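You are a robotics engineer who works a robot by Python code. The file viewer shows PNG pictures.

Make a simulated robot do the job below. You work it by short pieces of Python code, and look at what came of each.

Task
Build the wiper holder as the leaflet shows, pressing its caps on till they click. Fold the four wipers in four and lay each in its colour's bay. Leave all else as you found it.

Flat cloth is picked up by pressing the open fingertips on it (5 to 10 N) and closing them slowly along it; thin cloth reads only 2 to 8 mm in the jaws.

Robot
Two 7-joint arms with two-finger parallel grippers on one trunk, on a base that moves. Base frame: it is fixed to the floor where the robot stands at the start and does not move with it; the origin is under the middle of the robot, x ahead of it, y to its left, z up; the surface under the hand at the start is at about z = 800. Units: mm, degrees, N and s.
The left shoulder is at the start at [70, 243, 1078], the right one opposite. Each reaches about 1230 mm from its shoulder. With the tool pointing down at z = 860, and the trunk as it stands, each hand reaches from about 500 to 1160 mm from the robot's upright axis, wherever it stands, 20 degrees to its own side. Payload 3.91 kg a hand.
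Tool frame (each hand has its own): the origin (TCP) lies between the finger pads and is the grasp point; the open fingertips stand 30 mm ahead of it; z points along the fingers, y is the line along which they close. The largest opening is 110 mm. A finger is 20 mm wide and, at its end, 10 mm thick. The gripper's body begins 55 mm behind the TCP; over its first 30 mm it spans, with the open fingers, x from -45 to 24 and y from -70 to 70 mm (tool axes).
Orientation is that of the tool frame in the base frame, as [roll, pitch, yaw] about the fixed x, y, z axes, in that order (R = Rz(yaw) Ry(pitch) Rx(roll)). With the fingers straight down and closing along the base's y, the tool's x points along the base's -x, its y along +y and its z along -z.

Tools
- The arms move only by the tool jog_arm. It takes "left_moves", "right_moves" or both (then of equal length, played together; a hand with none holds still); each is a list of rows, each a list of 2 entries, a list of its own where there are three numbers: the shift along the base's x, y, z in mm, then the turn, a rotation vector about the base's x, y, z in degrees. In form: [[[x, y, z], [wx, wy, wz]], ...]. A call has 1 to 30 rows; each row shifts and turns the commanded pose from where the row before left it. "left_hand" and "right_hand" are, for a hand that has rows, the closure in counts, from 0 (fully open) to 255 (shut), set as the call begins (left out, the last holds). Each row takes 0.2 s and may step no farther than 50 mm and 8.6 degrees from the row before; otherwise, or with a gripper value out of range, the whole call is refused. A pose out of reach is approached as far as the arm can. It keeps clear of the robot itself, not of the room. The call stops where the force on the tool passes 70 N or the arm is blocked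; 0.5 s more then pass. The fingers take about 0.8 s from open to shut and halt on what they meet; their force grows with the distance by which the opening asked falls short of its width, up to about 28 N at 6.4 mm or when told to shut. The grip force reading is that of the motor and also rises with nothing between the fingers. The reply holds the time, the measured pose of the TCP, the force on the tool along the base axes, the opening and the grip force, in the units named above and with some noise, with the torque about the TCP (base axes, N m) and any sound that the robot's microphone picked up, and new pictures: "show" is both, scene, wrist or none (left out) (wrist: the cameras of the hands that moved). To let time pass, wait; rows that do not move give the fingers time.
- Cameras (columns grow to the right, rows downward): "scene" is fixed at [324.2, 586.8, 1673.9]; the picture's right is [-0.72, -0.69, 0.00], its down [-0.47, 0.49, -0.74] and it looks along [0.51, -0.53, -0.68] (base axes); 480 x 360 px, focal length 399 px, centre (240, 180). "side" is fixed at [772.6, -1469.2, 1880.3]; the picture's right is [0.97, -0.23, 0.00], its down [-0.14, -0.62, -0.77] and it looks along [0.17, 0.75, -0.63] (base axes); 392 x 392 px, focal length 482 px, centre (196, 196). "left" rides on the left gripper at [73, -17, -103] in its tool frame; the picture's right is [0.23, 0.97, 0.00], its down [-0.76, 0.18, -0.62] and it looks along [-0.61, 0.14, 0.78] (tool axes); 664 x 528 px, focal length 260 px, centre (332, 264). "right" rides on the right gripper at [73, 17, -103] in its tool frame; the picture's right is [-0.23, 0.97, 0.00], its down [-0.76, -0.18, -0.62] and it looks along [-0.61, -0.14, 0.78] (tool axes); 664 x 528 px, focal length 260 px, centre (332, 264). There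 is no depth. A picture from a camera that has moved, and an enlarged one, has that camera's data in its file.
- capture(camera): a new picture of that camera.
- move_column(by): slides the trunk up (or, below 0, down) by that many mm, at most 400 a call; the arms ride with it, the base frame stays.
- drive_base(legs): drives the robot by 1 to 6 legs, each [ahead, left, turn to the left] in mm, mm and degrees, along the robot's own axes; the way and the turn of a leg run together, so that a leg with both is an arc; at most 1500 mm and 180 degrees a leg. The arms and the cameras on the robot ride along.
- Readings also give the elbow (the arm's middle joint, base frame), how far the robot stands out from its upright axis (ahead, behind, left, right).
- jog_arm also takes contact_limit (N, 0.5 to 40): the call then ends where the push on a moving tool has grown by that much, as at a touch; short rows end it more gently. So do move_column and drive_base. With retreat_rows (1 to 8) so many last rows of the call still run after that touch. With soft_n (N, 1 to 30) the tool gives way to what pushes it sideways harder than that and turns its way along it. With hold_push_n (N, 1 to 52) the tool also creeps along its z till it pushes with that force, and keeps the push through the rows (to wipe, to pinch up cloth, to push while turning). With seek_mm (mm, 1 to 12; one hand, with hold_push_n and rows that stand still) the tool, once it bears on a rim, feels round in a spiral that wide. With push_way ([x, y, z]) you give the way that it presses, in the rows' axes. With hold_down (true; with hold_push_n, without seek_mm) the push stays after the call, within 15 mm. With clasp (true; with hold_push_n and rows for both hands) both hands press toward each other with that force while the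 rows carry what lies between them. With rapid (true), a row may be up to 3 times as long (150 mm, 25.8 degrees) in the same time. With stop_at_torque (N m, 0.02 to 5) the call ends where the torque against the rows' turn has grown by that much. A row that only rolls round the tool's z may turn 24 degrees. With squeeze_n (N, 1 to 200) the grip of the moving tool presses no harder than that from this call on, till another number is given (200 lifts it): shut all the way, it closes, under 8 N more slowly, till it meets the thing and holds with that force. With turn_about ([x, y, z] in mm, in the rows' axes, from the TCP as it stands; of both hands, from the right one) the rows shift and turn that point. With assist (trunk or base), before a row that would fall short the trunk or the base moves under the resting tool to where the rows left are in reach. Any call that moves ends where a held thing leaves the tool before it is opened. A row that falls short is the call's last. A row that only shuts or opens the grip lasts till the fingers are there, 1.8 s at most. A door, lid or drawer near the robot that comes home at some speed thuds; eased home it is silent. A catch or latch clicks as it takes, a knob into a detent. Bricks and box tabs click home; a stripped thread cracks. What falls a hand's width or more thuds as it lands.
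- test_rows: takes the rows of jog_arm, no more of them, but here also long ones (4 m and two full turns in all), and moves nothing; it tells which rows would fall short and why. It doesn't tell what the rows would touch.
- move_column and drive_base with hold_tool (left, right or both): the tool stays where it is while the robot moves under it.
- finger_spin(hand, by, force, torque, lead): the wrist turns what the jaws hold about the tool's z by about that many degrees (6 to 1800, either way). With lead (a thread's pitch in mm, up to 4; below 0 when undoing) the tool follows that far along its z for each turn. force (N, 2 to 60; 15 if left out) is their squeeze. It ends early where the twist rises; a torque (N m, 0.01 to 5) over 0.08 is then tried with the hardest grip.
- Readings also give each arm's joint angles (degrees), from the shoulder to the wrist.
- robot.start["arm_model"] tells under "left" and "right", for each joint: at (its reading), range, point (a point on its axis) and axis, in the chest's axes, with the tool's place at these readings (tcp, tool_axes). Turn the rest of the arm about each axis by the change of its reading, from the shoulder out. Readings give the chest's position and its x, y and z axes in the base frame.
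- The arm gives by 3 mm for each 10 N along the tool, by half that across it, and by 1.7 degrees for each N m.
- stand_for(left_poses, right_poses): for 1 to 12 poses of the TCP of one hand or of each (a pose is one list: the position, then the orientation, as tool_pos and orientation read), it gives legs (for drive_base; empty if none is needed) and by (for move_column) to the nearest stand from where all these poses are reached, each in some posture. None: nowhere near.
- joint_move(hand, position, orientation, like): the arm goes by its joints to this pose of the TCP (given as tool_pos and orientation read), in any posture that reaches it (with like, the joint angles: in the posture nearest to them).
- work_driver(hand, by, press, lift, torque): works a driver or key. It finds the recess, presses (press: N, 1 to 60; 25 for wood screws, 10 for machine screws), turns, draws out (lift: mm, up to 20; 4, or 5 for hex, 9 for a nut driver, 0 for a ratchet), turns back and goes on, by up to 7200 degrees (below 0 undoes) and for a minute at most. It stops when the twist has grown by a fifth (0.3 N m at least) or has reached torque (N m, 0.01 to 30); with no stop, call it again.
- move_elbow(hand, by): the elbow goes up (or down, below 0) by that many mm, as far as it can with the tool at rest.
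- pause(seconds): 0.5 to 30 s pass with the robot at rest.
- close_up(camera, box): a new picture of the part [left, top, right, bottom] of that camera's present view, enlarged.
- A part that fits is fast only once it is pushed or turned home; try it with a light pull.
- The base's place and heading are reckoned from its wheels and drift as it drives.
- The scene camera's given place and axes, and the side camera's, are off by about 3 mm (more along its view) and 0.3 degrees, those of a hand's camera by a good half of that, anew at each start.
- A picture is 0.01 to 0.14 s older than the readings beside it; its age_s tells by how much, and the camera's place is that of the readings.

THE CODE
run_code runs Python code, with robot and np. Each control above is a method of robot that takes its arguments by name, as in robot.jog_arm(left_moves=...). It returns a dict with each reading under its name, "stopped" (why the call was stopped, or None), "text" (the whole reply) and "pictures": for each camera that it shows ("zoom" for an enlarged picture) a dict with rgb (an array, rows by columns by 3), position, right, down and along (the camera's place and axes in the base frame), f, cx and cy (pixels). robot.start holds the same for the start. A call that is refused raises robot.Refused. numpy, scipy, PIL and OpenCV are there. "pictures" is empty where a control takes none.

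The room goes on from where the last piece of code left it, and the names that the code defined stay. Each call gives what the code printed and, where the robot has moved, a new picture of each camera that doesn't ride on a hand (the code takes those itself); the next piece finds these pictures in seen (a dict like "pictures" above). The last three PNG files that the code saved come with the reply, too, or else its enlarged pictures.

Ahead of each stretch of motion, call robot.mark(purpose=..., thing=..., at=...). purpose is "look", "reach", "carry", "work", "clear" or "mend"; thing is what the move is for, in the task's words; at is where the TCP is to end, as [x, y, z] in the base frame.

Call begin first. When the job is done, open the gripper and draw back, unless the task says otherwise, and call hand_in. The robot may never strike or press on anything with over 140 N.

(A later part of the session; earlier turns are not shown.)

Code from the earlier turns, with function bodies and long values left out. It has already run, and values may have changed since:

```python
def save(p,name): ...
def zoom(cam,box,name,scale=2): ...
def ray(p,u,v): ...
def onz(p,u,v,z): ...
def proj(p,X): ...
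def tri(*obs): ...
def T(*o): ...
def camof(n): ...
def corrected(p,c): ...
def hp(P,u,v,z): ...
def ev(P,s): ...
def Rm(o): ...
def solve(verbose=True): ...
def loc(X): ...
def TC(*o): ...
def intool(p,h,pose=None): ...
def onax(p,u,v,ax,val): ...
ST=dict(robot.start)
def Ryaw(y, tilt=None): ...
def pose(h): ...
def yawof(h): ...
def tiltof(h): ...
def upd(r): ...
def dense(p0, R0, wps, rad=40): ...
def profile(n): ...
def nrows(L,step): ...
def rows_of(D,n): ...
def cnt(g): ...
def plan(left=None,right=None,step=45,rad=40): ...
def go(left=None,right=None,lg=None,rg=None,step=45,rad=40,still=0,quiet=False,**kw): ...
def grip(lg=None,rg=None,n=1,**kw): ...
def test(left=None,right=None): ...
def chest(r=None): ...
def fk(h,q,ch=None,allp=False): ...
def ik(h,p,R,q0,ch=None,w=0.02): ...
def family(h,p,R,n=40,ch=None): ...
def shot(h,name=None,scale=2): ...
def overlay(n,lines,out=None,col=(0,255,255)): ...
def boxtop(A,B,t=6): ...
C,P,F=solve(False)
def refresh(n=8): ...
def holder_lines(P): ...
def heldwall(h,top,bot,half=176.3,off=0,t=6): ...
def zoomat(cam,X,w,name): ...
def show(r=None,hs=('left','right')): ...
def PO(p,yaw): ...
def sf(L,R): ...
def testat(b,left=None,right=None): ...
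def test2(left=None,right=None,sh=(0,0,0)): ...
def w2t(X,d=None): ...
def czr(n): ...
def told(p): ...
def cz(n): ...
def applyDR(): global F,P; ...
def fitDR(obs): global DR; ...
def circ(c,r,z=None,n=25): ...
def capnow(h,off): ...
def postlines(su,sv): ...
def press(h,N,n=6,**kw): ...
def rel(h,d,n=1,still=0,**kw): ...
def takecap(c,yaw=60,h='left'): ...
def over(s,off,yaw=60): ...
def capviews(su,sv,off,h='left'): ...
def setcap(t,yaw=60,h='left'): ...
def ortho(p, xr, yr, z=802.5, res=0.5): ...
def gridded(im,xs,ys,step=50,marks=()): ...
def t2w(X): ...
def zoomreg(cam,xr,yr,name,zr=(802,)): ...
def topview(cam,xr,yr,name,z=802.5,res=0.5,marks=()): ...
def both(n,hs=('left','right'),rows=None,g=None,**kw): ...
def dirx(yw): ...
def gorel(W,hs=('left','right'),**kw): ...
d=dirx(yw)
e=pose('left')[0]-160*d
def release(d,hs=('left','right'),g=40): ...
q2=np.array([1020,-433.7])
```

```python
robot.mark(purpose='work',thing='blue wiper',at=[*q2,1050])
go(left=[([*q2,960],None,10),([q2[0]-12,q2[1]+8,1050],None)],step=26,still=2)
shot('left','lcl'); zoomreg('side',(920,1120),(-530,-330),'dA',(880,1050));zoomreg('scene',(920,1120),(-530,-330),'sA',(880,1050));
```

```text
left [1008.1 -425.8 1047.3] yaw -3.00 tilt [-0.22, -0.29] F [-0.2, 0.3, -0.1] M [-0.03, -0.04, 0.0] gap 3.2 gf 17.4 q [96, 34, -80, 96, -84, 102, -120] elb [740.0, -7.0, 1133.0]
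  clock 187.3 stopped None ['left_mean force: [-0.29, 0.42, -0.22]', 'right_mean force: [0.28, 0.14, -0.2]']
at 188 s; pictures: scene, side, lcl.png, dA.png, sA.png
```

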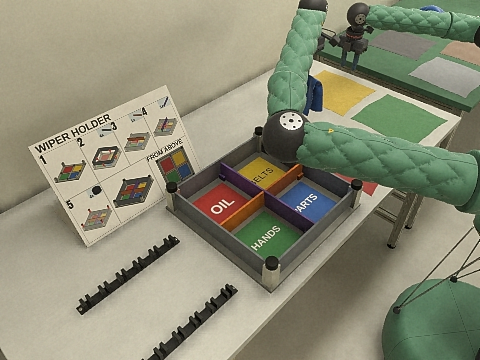

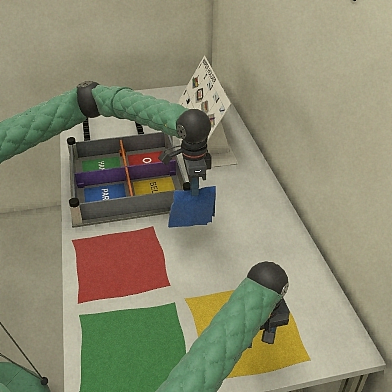

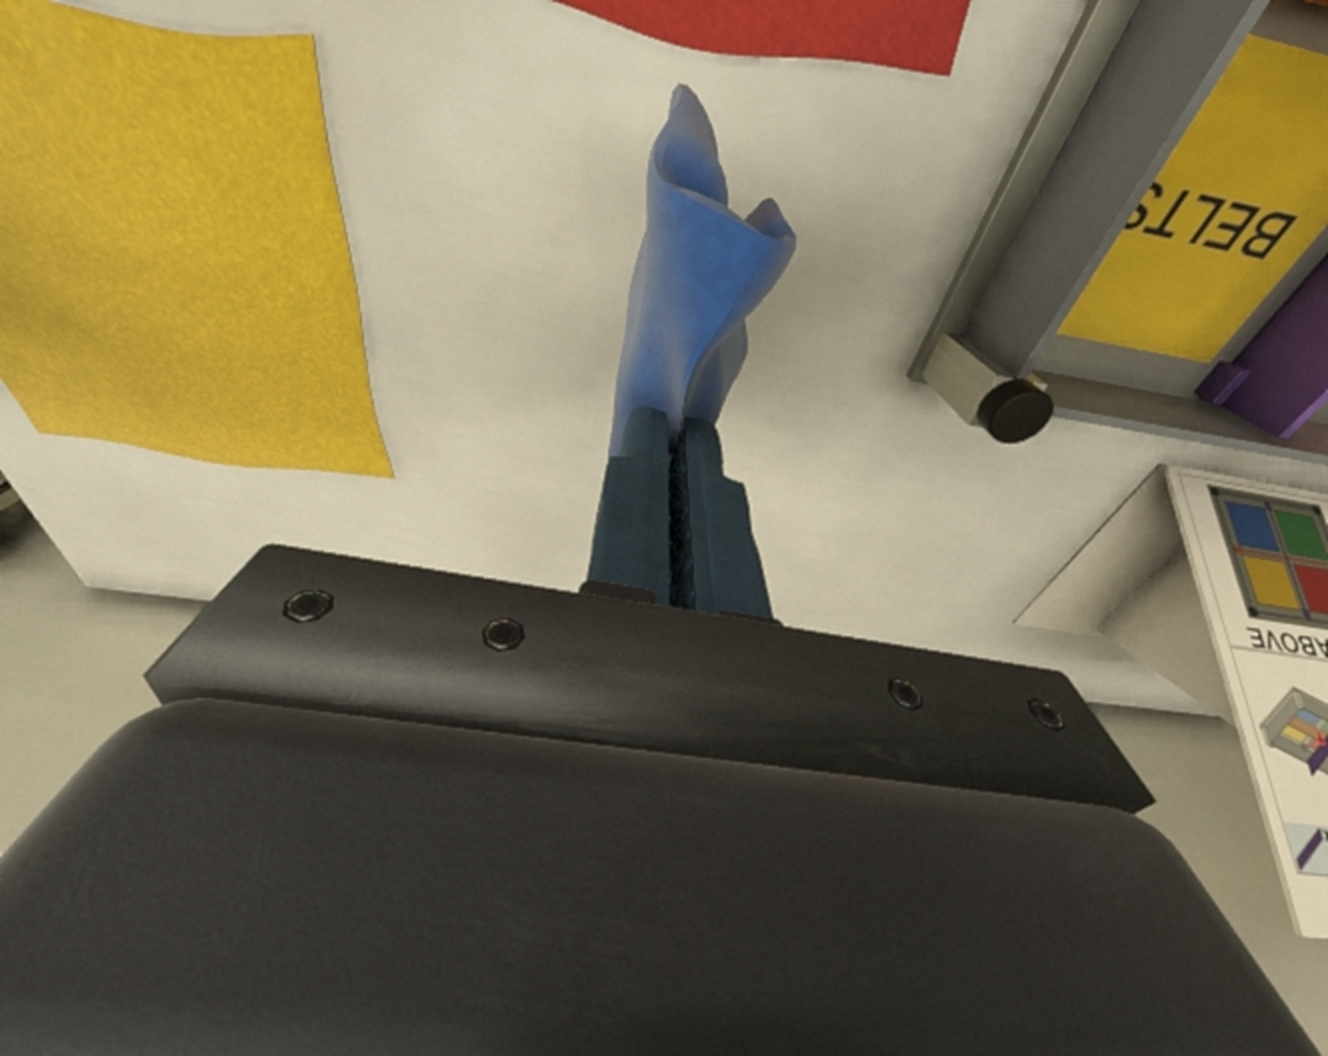

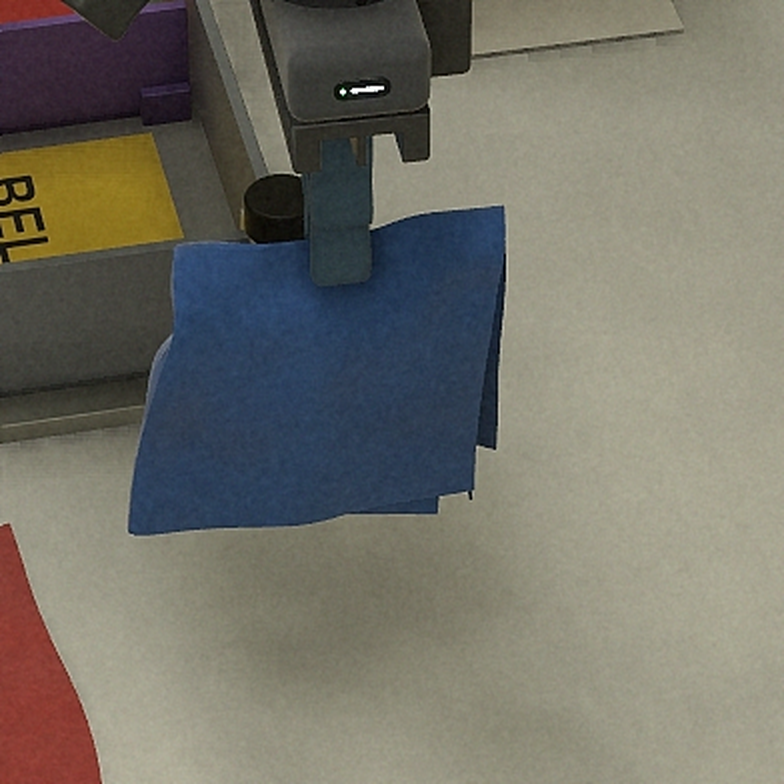

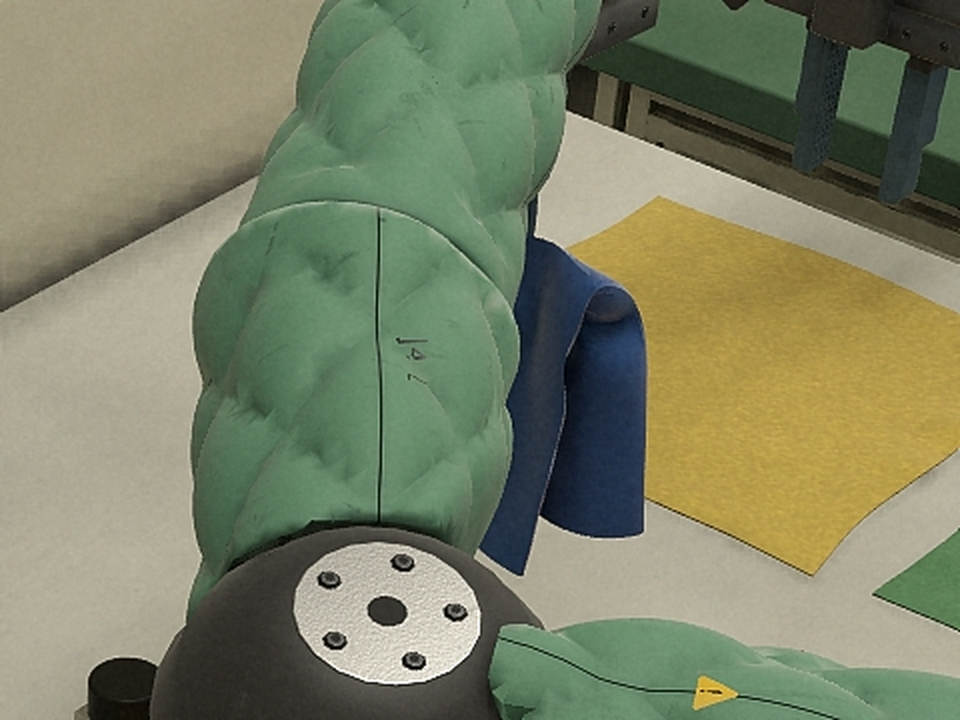

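```python
tcp=pose('left')[0]
for uv in [(175,243),(504,206),(130,532),(474,489),(497,448),(437,513)]: print(uv,onax(cz('dA'),*uv,1,tcp[1]-5)-tcp)
print(TC(('dA',130,532),('sA',644,533),('lcl',681,86))[0]-tcp,TC(('dA',130,532),('sA',644,533),('lcl',681,86))[1])
print(TC(('sA',524,575),('lcl',769,199))[0]-tcp)
for u,v in [(-82,-160),(-82,-40)]:
    test2([(hp(P,u,v,1050),0.3),(hp(P,u,v,850),0.3)])
```

```text
(175, 243) [-59.9  -5.   -5.5]
(504, 206) [59.1 -5.  -9.3]
(130, 532) [ -80.9   -5.  -139.2]
(474, 489) [  50.8   -5.  -143.7]
(497, 448) [  59.3   -5.  -124.6]
(437, 513) [  36.6   -5.  -153.2]
[ -81.8  -11.  -133.4] [0.2, 1.0, 1.0]
[ -54.1   31.6 -146.2]
every row is in reach
every row is in reach
at 188 s; pictures: scene, side
```

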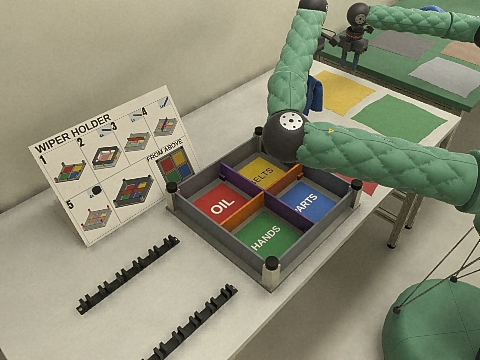

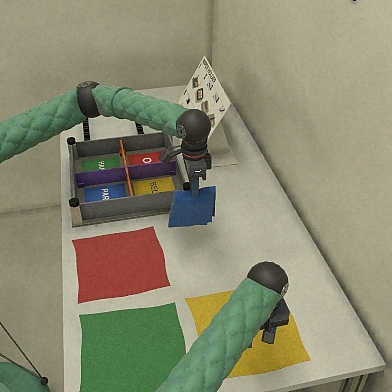

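```python
robot.mark(purpose='carry',thing='blue wiper',at=hp(P,-82,-144,851).tolist())
go(left=[(hp(P,-70,-75,1052),Ryaw(0.3),35),(hp(P,-82,-55,1005),None,15),(hp(P,-82,-26,966),None)],step=34,still=1)
shot('left','lcl'); zoomreg('side',(640,860),(-240,-30),'dA',(810,960));zoomreg('scene',(640,860),(-240,-30),'sA',(810,960));
```

```text
left [759.  -71.7 965.8] yaw 0.40 tilt [0.1, 0.2] F [-0.3, 0.6, -0.1] M [-0.08, -0.04, -0.01] gap 3.2 gf 17.6 q [90, 83, -79, 128, -84, 99, -134] elb [378.0, 252.0, 1081.0]
  clock 192.6 stopped None []
at 193 s; pictures: scene, side, lcl.png, dA.png, sA.png
```

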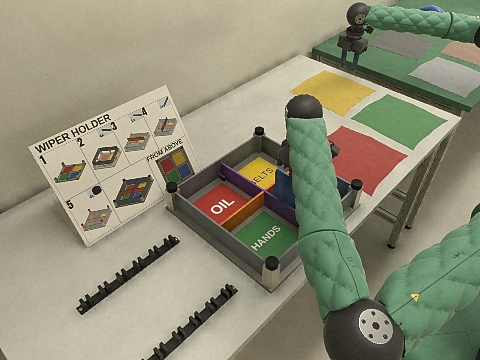

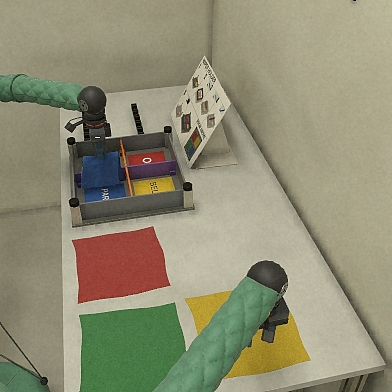

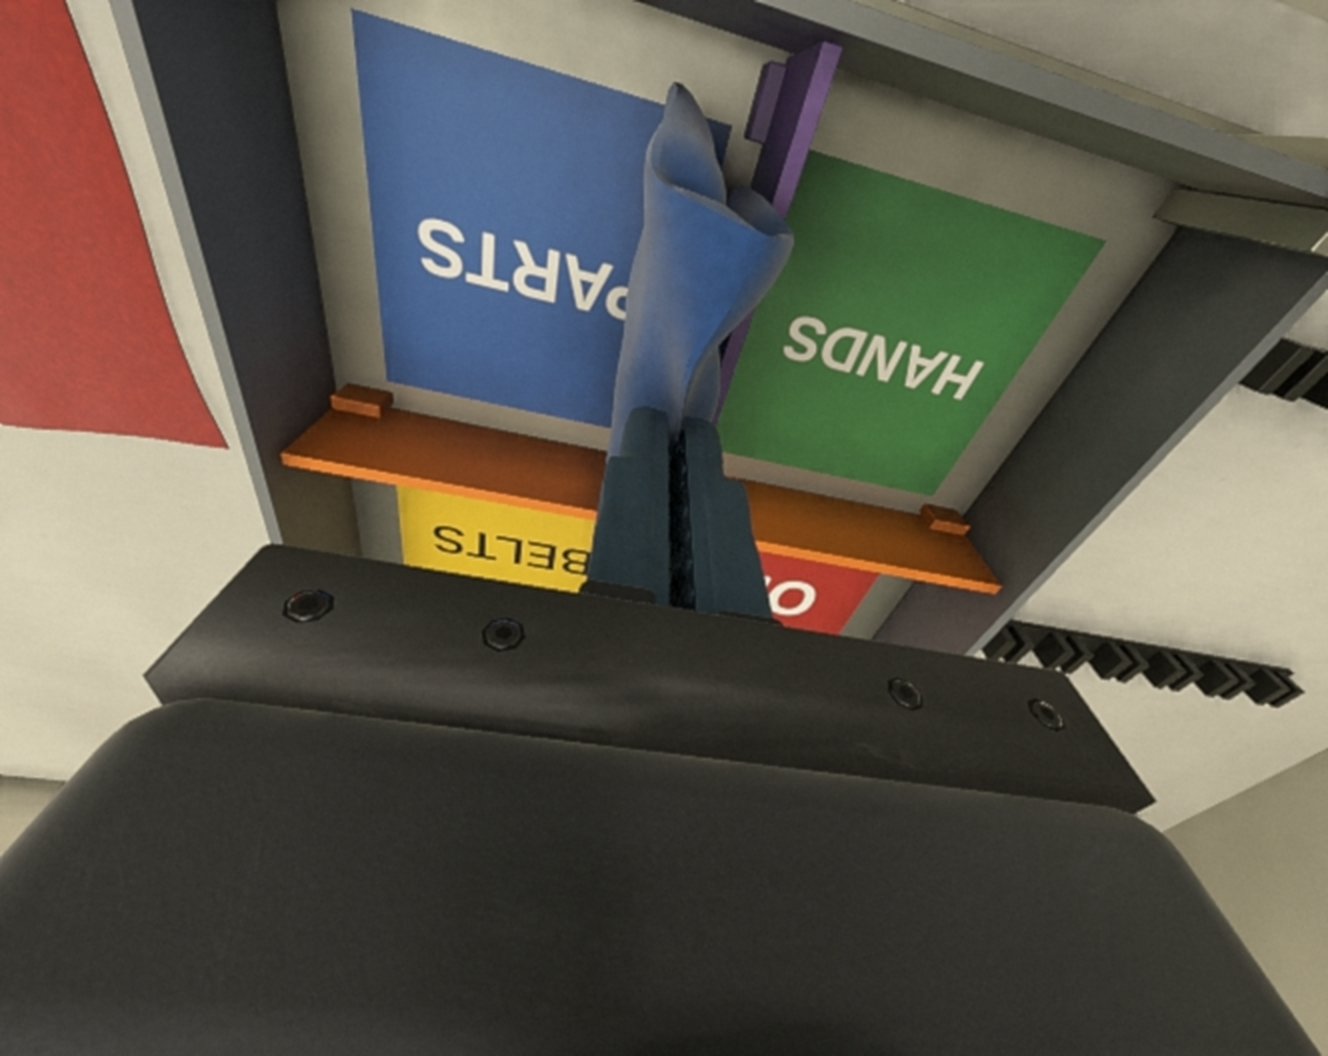

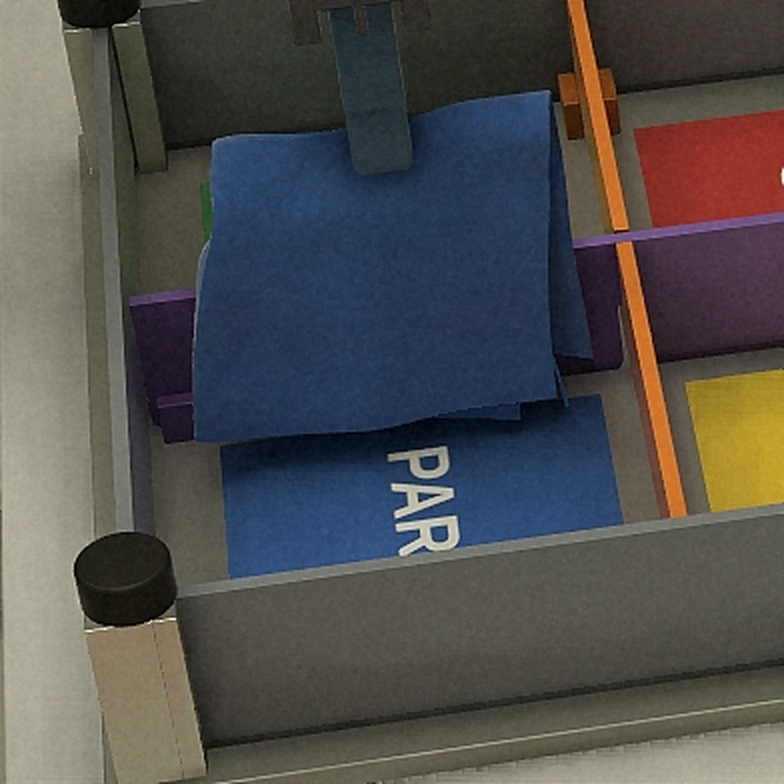

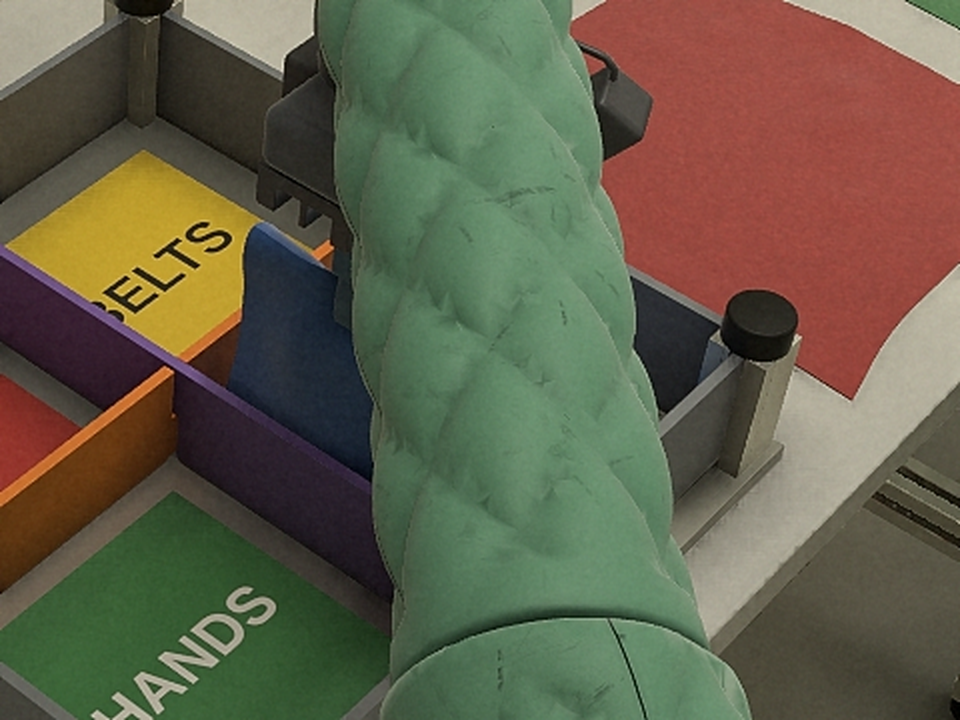

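```python
go(left=[(hp(P,-82,-29,944),None,8),(hp(P,-82,-72,914),None,25),(hp(P,-82,-146,851),None)],step=15,still=1)
shot('left','lcl'); zoomreg('side',(640,860),(-240,-30),'dA',(810,900));
```

```text
left [ 759.3 -193.   853.4] yaw 0.50 tilt [0.2, 0.1] F [0.7, 0.5, 5.5] M [-0.09, -0.03, 0.0] gap 3.2 gf 17.2 q [84, 72, -86, 133, -94, 90, -119] elb [475.0, 224.0, 1054.0]
  clock 196.0 stopped None []
at 196 s; pictures: scene, side, lcl.png, dA.png
```

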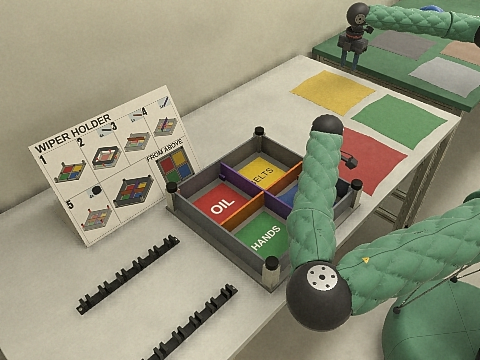

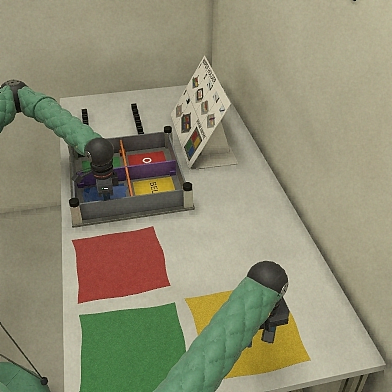

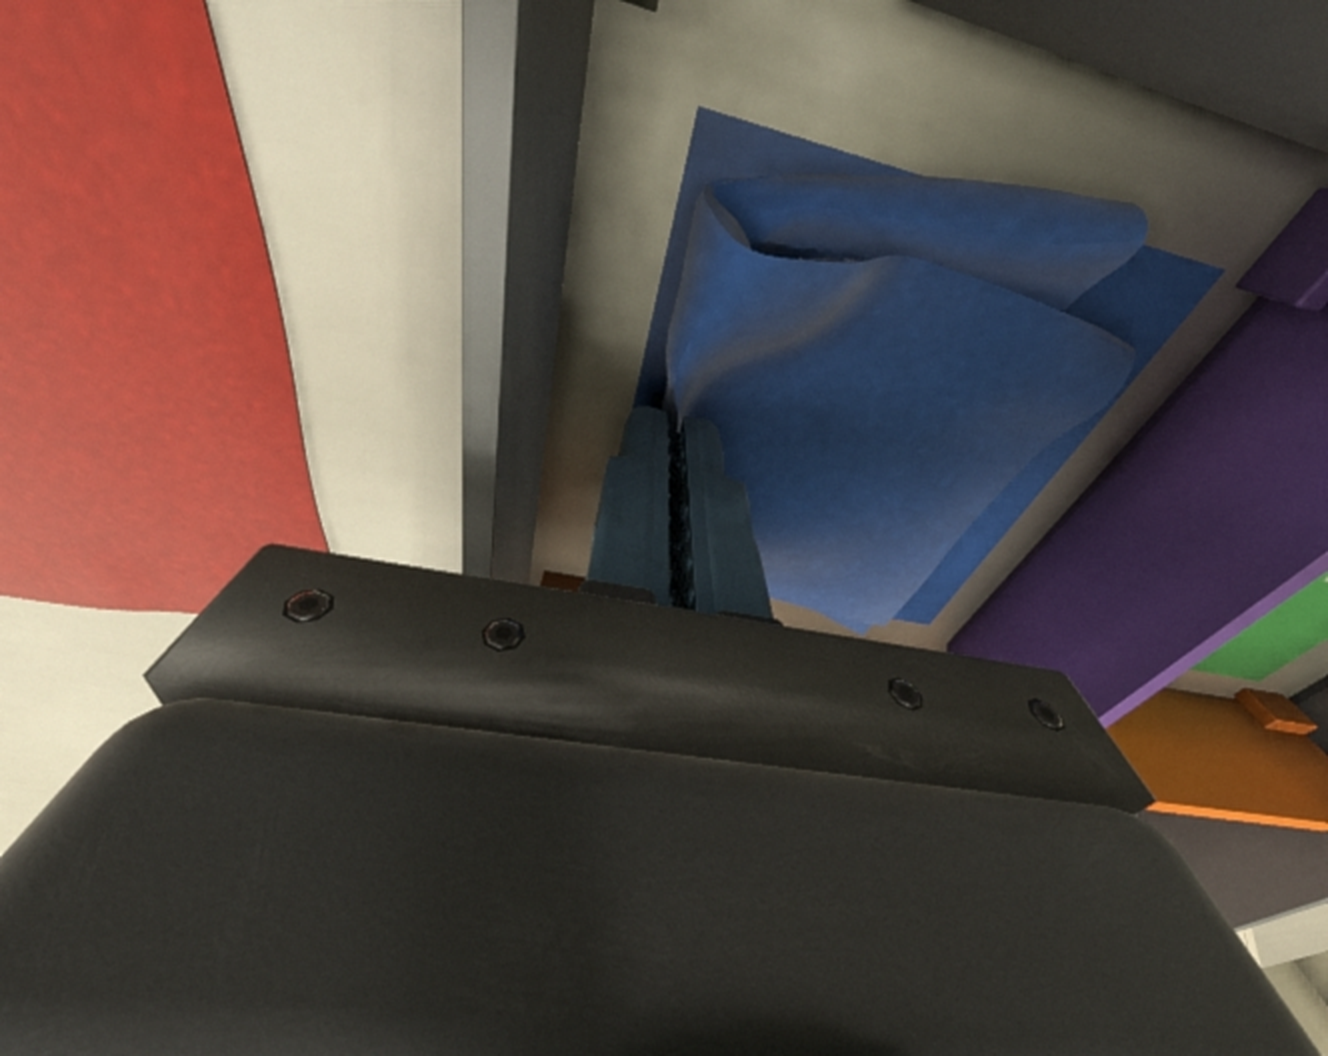

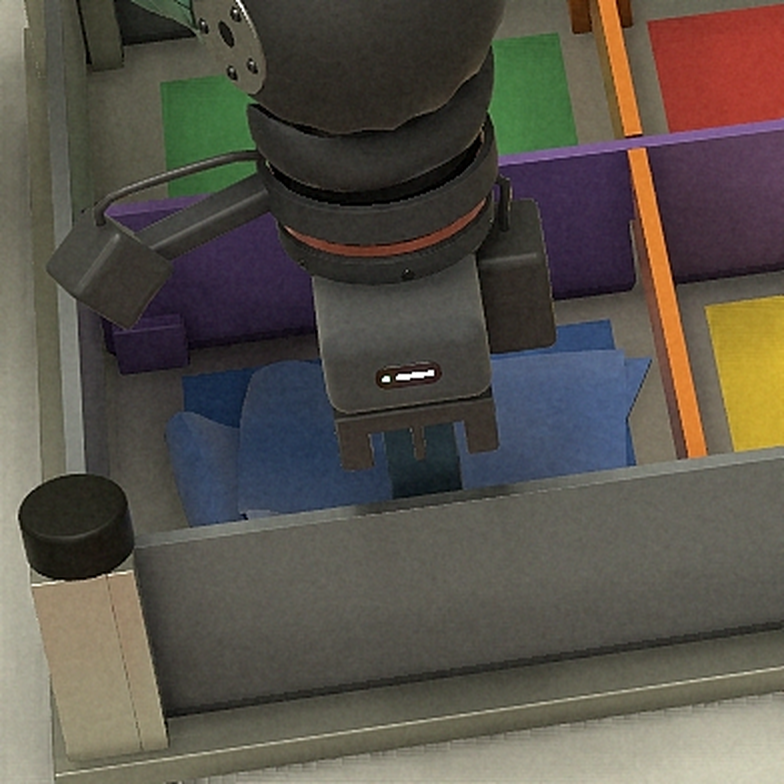

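```python
robot.mark(purpose='clear',thing='blue wiper',at=[770,-215,980])
dv=np.array([0,-1.,0])
rows=[[(dv*2+[0,0,3]).tolist(),[0,0,0]],[(dv*4+[0,0,6]).tolist(),[0,0,0]],[(dv*3+[0,0,16]).tolist(),[0,0,0]],[[0,0,35],[0,0,0]],[[8,0,40],[0,0,0]],[[25,0,25],[0,0,0]]]
both(0,['left'],rows=rows,g=18)
shot('left','lcl'); topview('left',(640,860),(-250,-30),'tl',z=818,res=0.3); zoomreg('scene',(640,860),(-240,-30),'sA',(810,900));
```

```text
left [ 791.9 -201.   975.2] yaw 0.50 tilt [0.1, 0.1] F [0.2, 0.6, 0.1] M [-0.07, 0.03, 0.0] gap 18.2 gf 0.1 q [91, 68, -79, 128, -83, 99, -119] elb [508.0, 209.0, 1089.0]
  clock 198.4 stopped None []
at 198 s; pictures: scene, side, lcl.png, tl.png, sA.png
```

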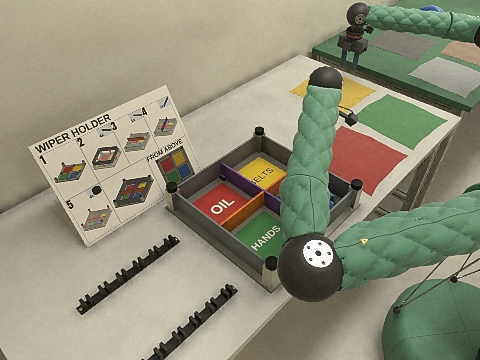

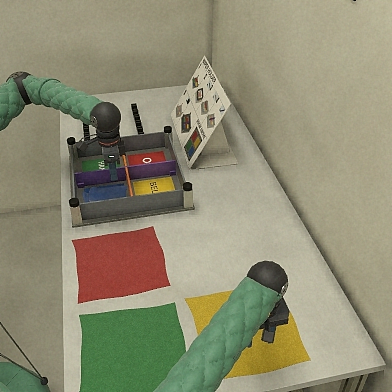

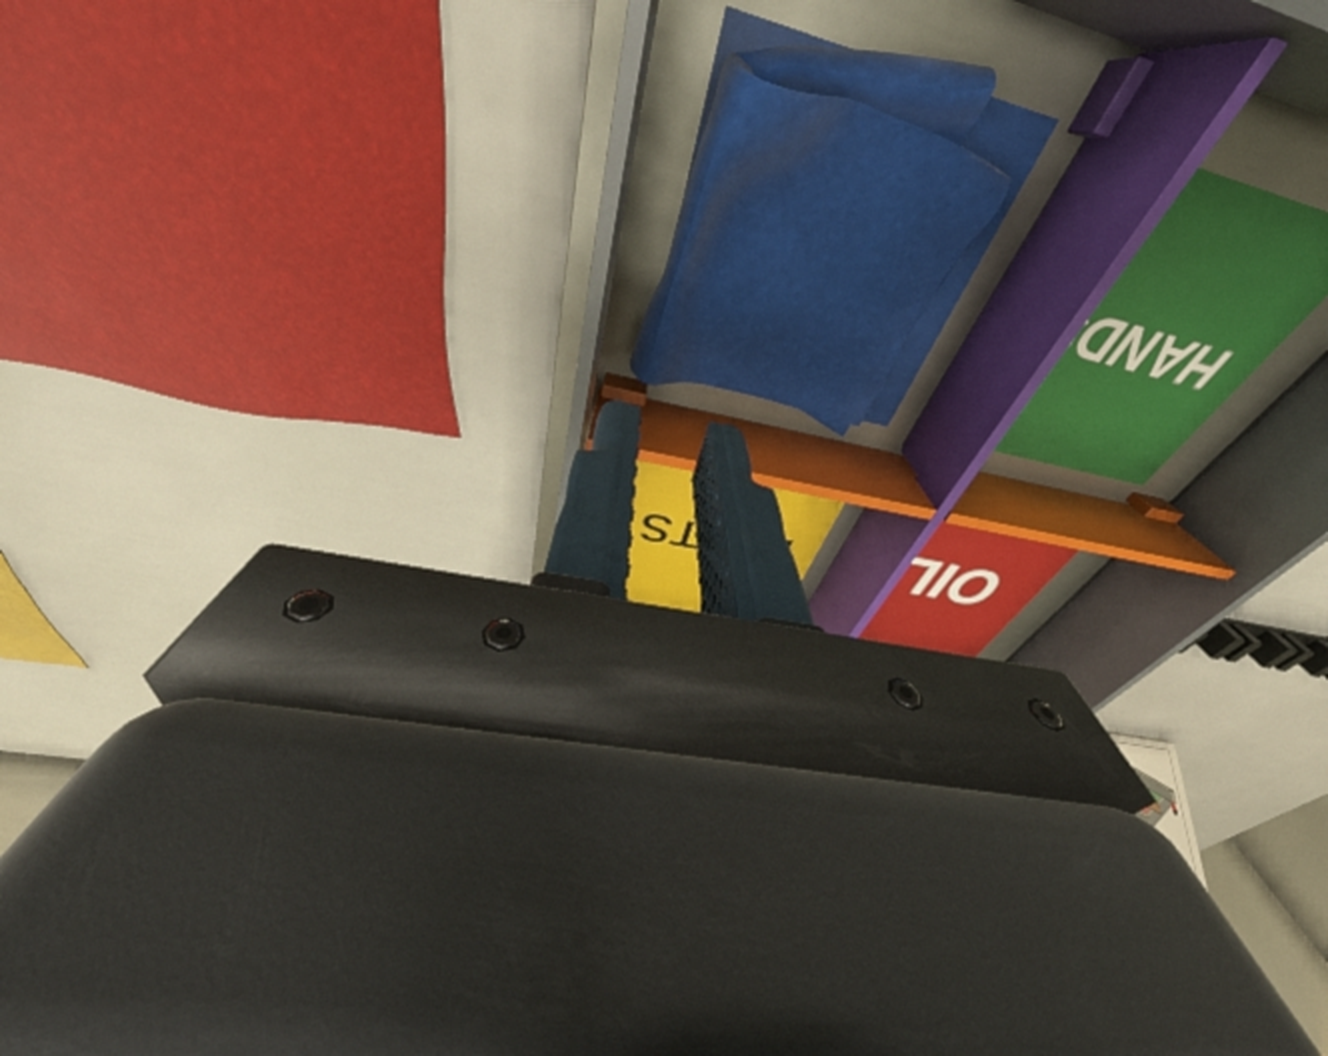

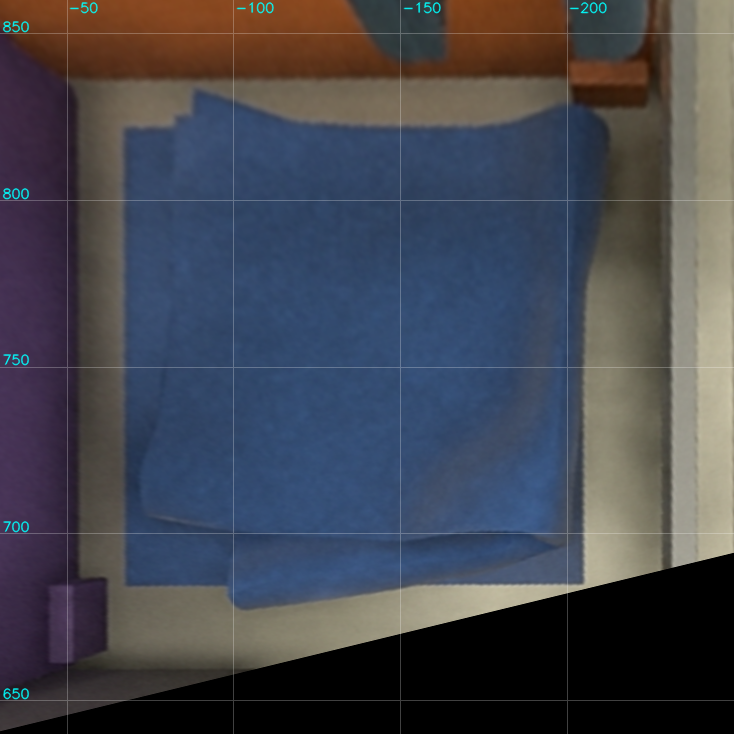

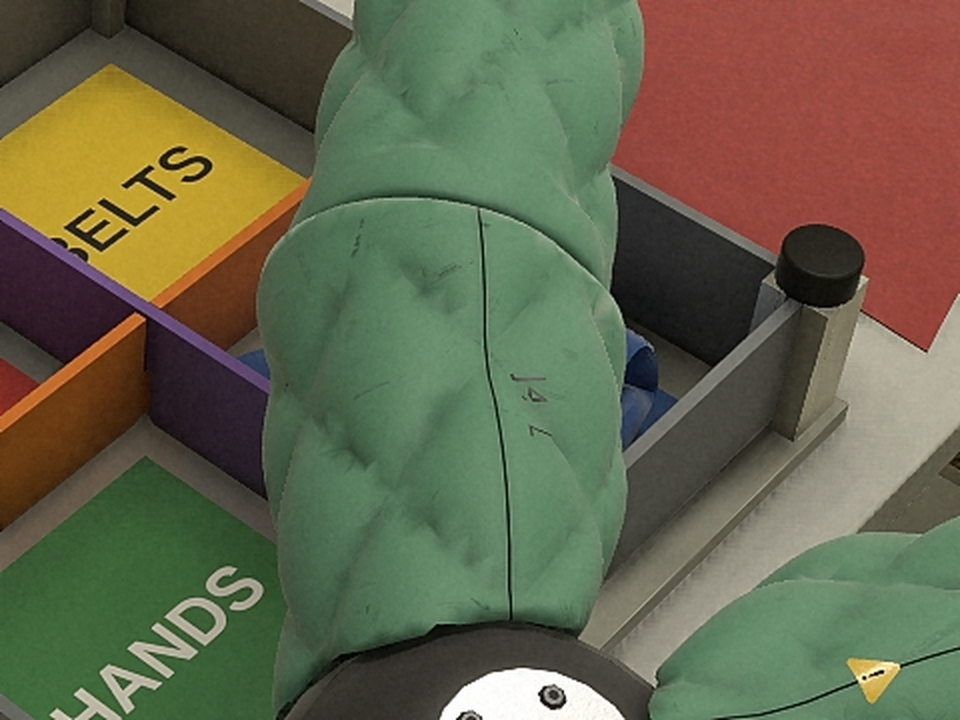

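```python
def pinch(hs,N=7):
    r=both(4,hs,rows=[[[0,0,-4],[0,0,0]]],hold_push_n=N)
    if min(ST[h+'_wrist_force'][2] for h in hs)<4: r=both(2,hs,hold_push_n=N)
    if min(ST[h+'_wrist_force'][2] for h in hs)<4: print('no push'); return False
    r=both(3,hs,g=0,hold_push_n=N,squeeze_n=20)
    return all(1.5<ST[h+'_finger_gap']<9 for h in hs)
pL=np.array([1073.3,-659]); pR=np.array([1075.5,-839]); yw=90.7
robot.mark(purpose='reach',thing='yellow wiper',at=[*pL,833])
go(left=[([pL[0]-35,pL[1]+50,935],Ryaw(yw),70),([*pL,840],None)],right=[([*pR,840],Ryaw(yw))],lg=40,rg=40)
robot.mark(purpose='work',thing='yellow wiper',at=[*pL,832])
ok=pinch(('left','right')); print(ok)
shot('left','lcl'); shot('right','rcl');
```

```text
left [1073.3 -658.4  840.4] yaw 90.50 tilt [0.2, 0.2] F [-0.3, 0.6, -0.1] M [-0.06, -0.04, 0.01] gap 40.2 gf 0.0 q [87, 10, -89, 74, -94, 90, -25] elb [813.0, -222.0, 1045.0]
right [1075.6 -840.2  839.7] yaw 91.10 tilt [0.1, 0.2] F [0.1, -0.1, -0.2] M [0.02, 0.02, 0.0] gap 40.5 gf 0.0 q [82, 48, -81, 89, 84, -92, -50] elb [665.0, -1138.0, 1024.0]
  clock 202.7 stopped None []
left [1072.9 -658.3  831.1] yaw 90.50 tilt [0.2, 0.1] F [-1.0, 1.3, 8.4] M [-0.08, -0.07, 0.0] gap 40.2 gf 0.1 q [86, 10, -89, 74, -94, 89, -25] elb [812.0, -223.0, 1040.0]
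right [1075.4 -840.3  831.2] yaw 91.10 tilt [-0.0, 0.0] F [-0.1, -0.4, 8.1] M [-0.1, 0.01, 0.0] gap 40.5 gf 0.1 q [81, 48, -81, 89, 83, -92, -50] elb [665.0, -1138.0, 1019.0]
  clock 203.9 stopped None ['left_mean force: [-0.2, 0.77, 4.16]', 'right_mean force: [0.42, -0.32, 4.81]']
left [1073.3 -658.4  831.1] yaw 90.30 tilt [0.1, 0.1] F [0.8, -0.4, 6.8] M [-0.09, -0.04, 0.0] gap 2.2 gf 16.5 q [86, 10, -89, 74, -94, 89, -26] elb [812.0, -223.0, 1040.0]
right [1075.6 -840.5  831.2] yaw 91.00 tilt [0.0, -0.1] F [0.1, -1.1, 6.8] M [-0.08, 0.04, 0.0] gap 2.4 gf 17.1 q [81, 48, -81, 89, 83, -92, -50] elb [665.0, -1138.0, 1019.0]
  clock 206.3 stopped None ['left_mean force: [0.17, 0.31, 6.71]', 'right_mean force: [0.31, -1.24, 6.79]']
True
at 206 s; pictures: scene, side, lcl.png, rcl.png
```

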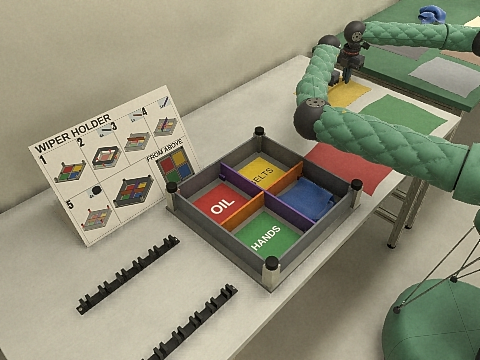

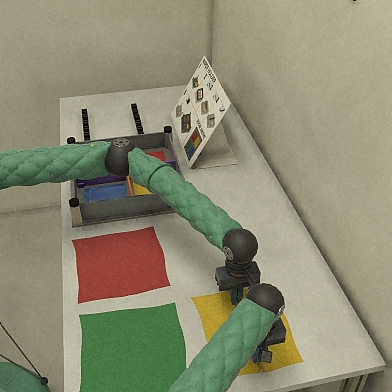

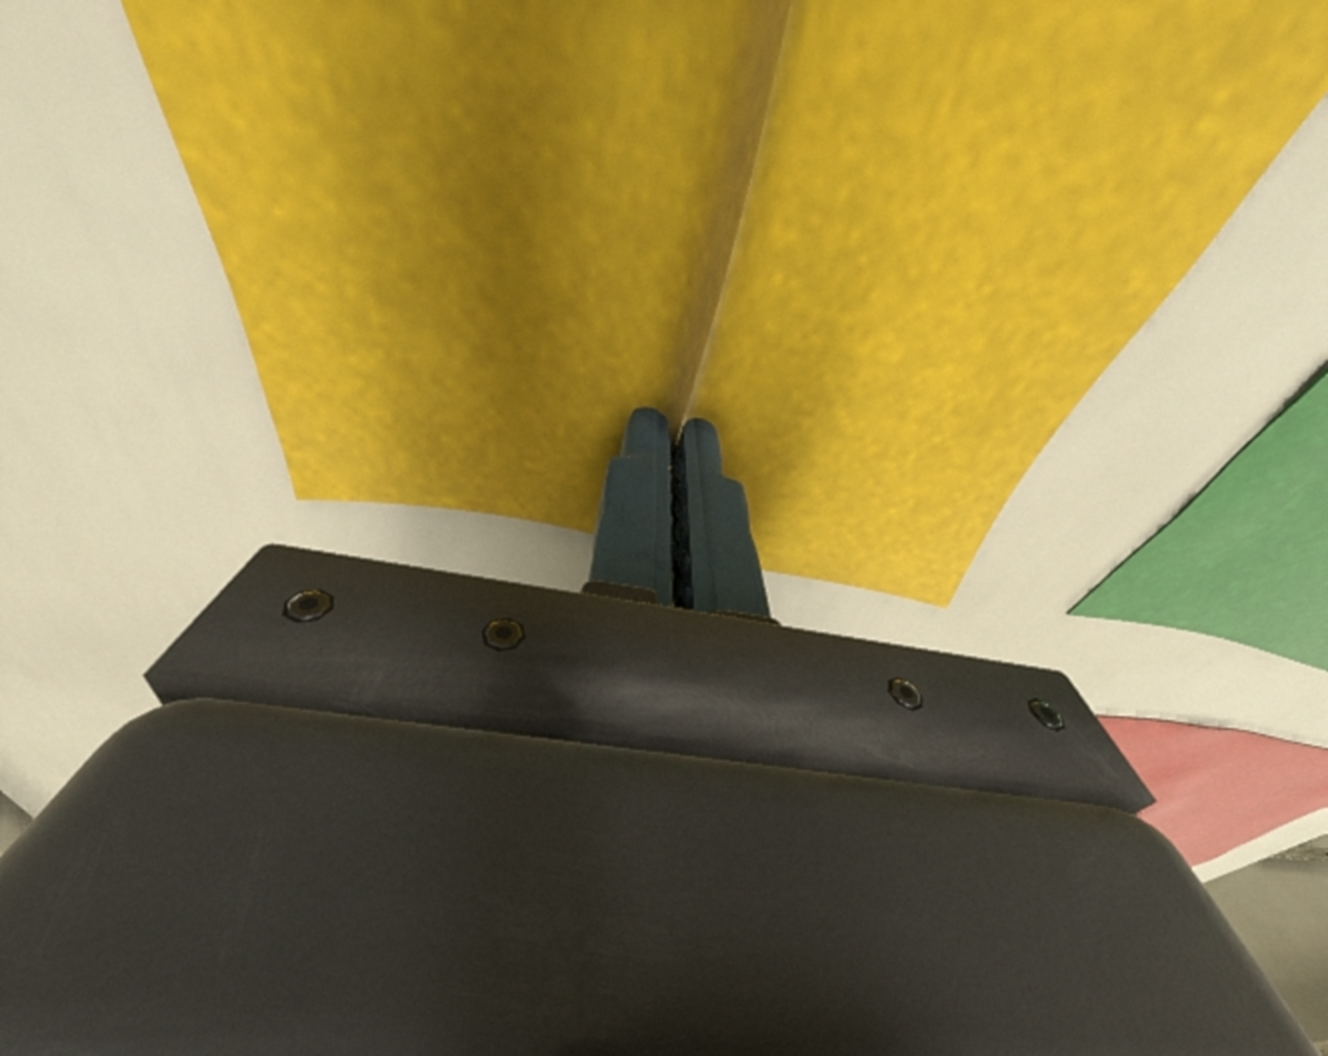

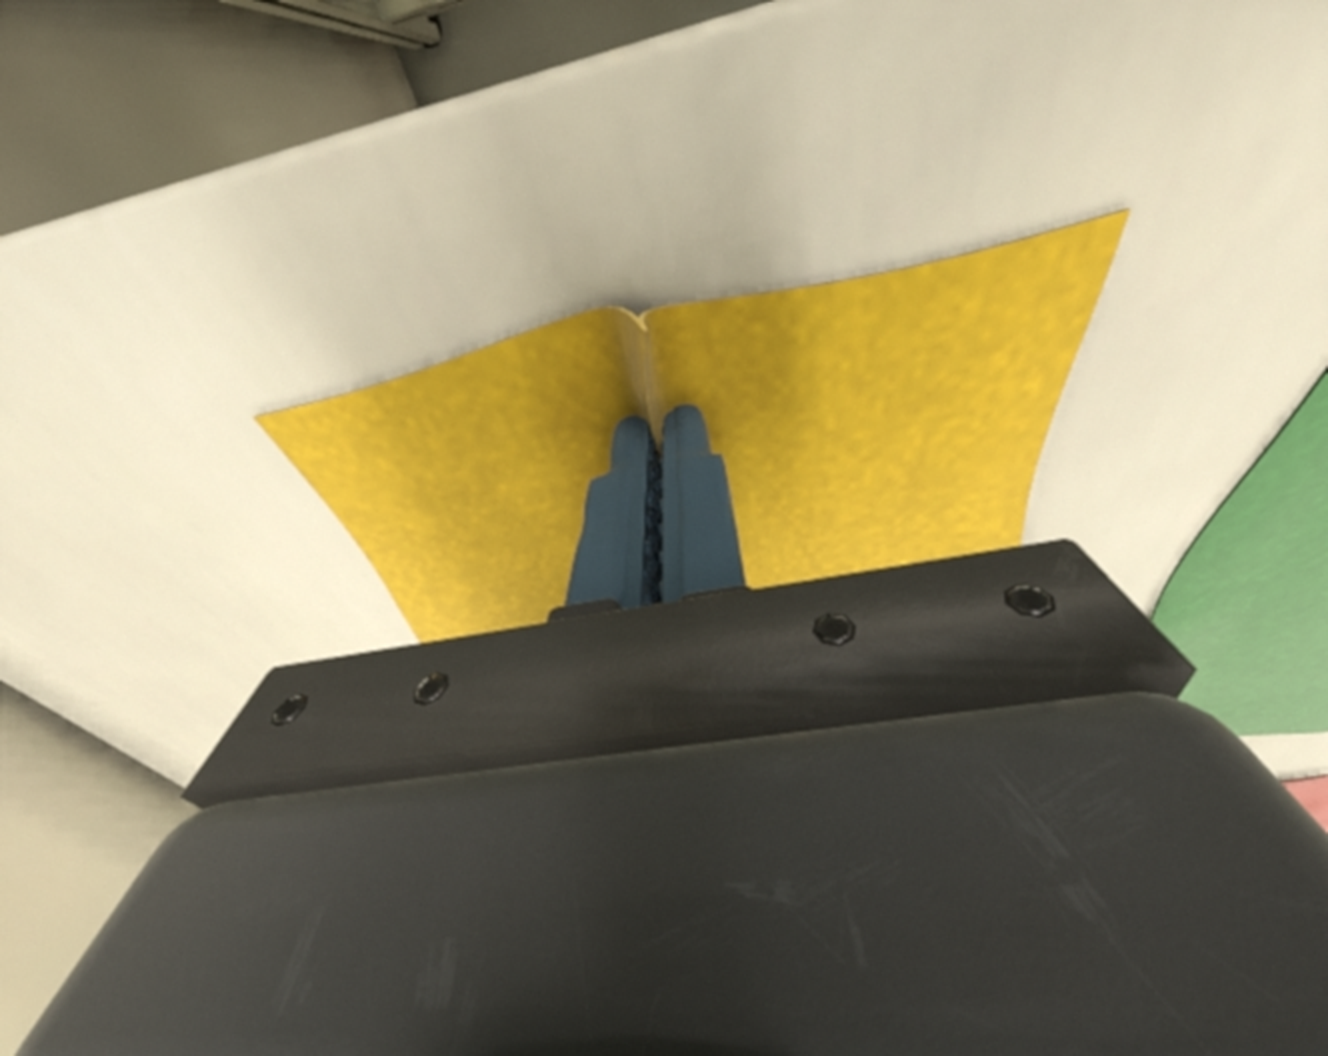

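```python
zoomreg('scene',(660,840),(-230,-50),'sA',(810,860))
OR_=topview('side',(600,940),(-600,-270),'tr',marks=[F[k] for k in F if k.startswith('c_')])
OG=topview('scene',(600,940),(-915,-580),'tg',marks=[F[k] for k in F if k.startswith('c_')])
```

```text
at 206 s; pictures: sA.png, tr.png, tg.png
```

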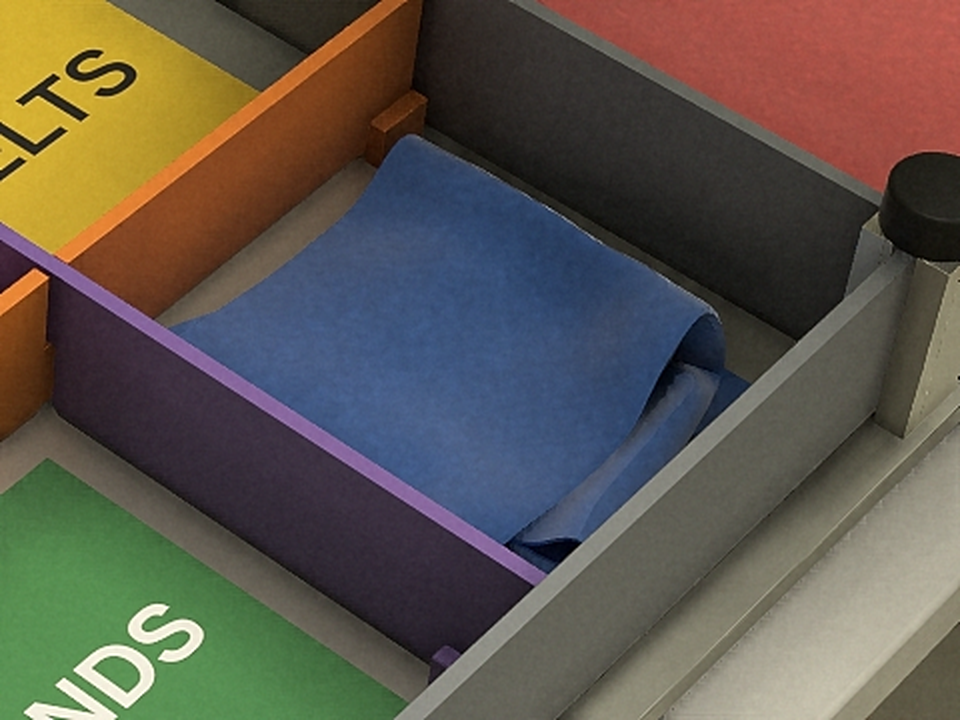

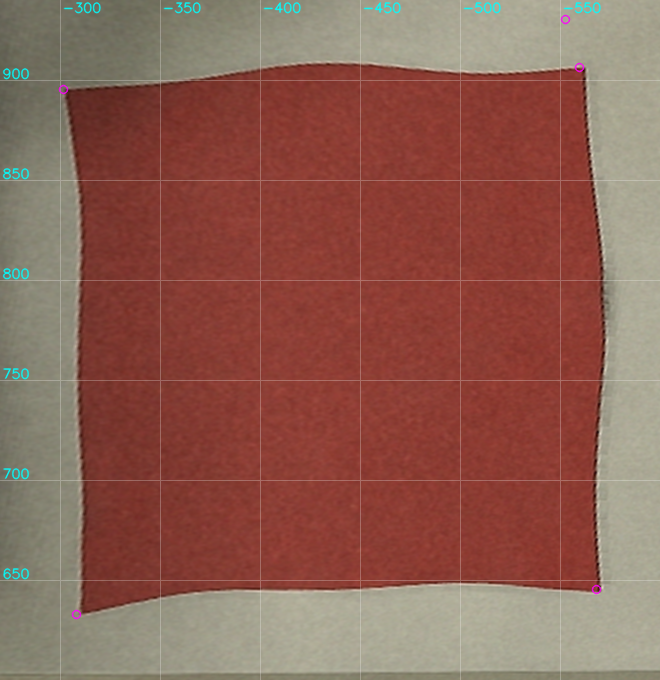

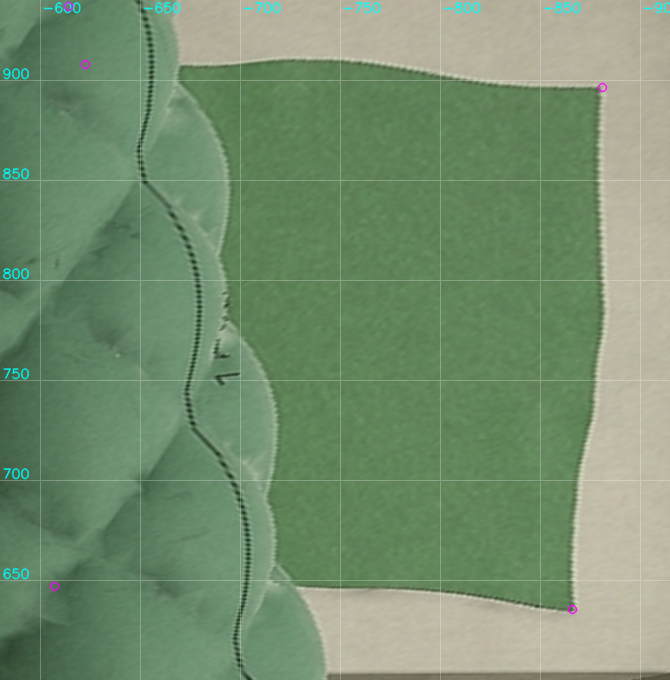

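```python
def fold1(d,thing,fwd=60,back=160):
    e=pose('left')[0]+(fwd-back)*d
    robot.mark(purpose='work',thing=thing,at=[e[0],e[1],838])
    r=gorel([(d*0,925,40),(d*fwd,968)],step=25,still=1)
    if r['stopped'] or min(ST['left_finger_gap'],ST['right_finger_gap'])<1.5: print('lost'); return False
    r=gorel([(-d*15,946,15),(-d*72,906,30),(-d*back,838)],step=18)
    return not r['stopped']
d=dirx(yw)
if fold1(d,'yellow wiper'):
    shot('left','lcl'); shot('right','rcl')
    e=pose('left')[0]-31*d
    robot.mark(purpose='clear',thing='yellow wiper',at=[e[0],e[1],875])
    release(d)
    gR=np.array([769.9,-839.5]); gL=np.array([779.3,-659.7])
    robot.mark(purpose='reach',thing='yellow wiper',at=[992,-748,833])
    go(left=[([960,-685,905],Ryaw(60),30),([994,-748,900],Ryaw(1))],right=[([880,-842,905],Ryaw(89),30),([*gR,900],Ryaw(87))])
    topview('left',(900,1140),(-920,-580),'tl');
```

```text
left [1133.1 -657.4  965. ] yaw 90.30 tilt [0.2, 0.2] F [-0.3, 0.1, -0.4] M [-0.08, -0.05, 0.0] gap 2.2 gf 17.2 q [94, 6, -85, 62, -90, 96, -33] elb [815.0, -261.0, 1113.0]
right [1135.2 -839.7  965. ] yaw 91.00 tilt [0.2, -0.1] F [0.3, 0.5, -0.3] M [0.0, 0.04, 0.0] gap 2.4 gf 16.7 q [89, 42, -78, 78, 86, -100, -55] elb [704.0, -1097.0, 1075.0]
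  clock 208.5 stopped None []
left [ 973.4 -659.6  837.5] yaw 90.40 tilt [0.2, 0.2] F [0.1, 0.3, 0.3] M [-0.13, -0.03, 0.0] gap 2.4 gf 17.2 q [86, 14, -89, 90, -94, 90, -14] elb [806.0, -182.0, 1040.0]
right [ 975.1 -842.2  838. ] yaw 91.00 tilt [0.2, -0.1] F [0.6, 0.8, 0.1] M [-0.01, 0.04, 0.0] gap 2.4 gf 17.6 q [79, 56, -80, 105, 84, -92, -42] elb [607.0, -1190.0, 1022.0]
  clock 211.6 stopped None []
left [ 941.7 -660.   874.3] yaw 90.40 tilt [0.2, 0.2] F [-0.2, 0.7, 0.0] M [-0.07, -0.02, -0.01] gap 40.5 gf 0.1 q [88, 15, -88, 95, -92, 92, -10] elb [806.0, -173.0, 1057.0]
right [ 944.  -842.8  874.7] yaw 91.00 tilt [0.2, -0.1] F [0.2, 0.0, -0.2] M [-0.01, 0.03, 0.0] gap 40.5 gf 0.1 q [81, 58, -79, 110, 86, -94, -40] elb [591.0, -1203.0, 1033.0]
  clock 212.9 stopped None []
left [ 994.1 -748.3  900. ] yaw 1.20 tilt [-0.01, 0.4] F [-0.3, 0.8, 0.0] M [-0.11, -0.04, -0.01] gap 40.5 gf 0.1 q [90, 4, -87, 79, -91, 93, -104] elb [816.0, -273.0, 1074.0]
right [ 770.1 -839.1  900.7] yaw 87.00 tilt [-0.11, -0.09] F [0.4, 0.3, 0.0] M [-0.03, 0.06, 0.0] gap 40.5 gf 0.1 q [82, 70, -78, 132, 90, -95, -24] elb [498.0, -1259.0, 1051.0]
  clock 216.0 stopped None []
at 216 s; pictures: scene, side, lcl.png, rcl.png, tl.png
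```

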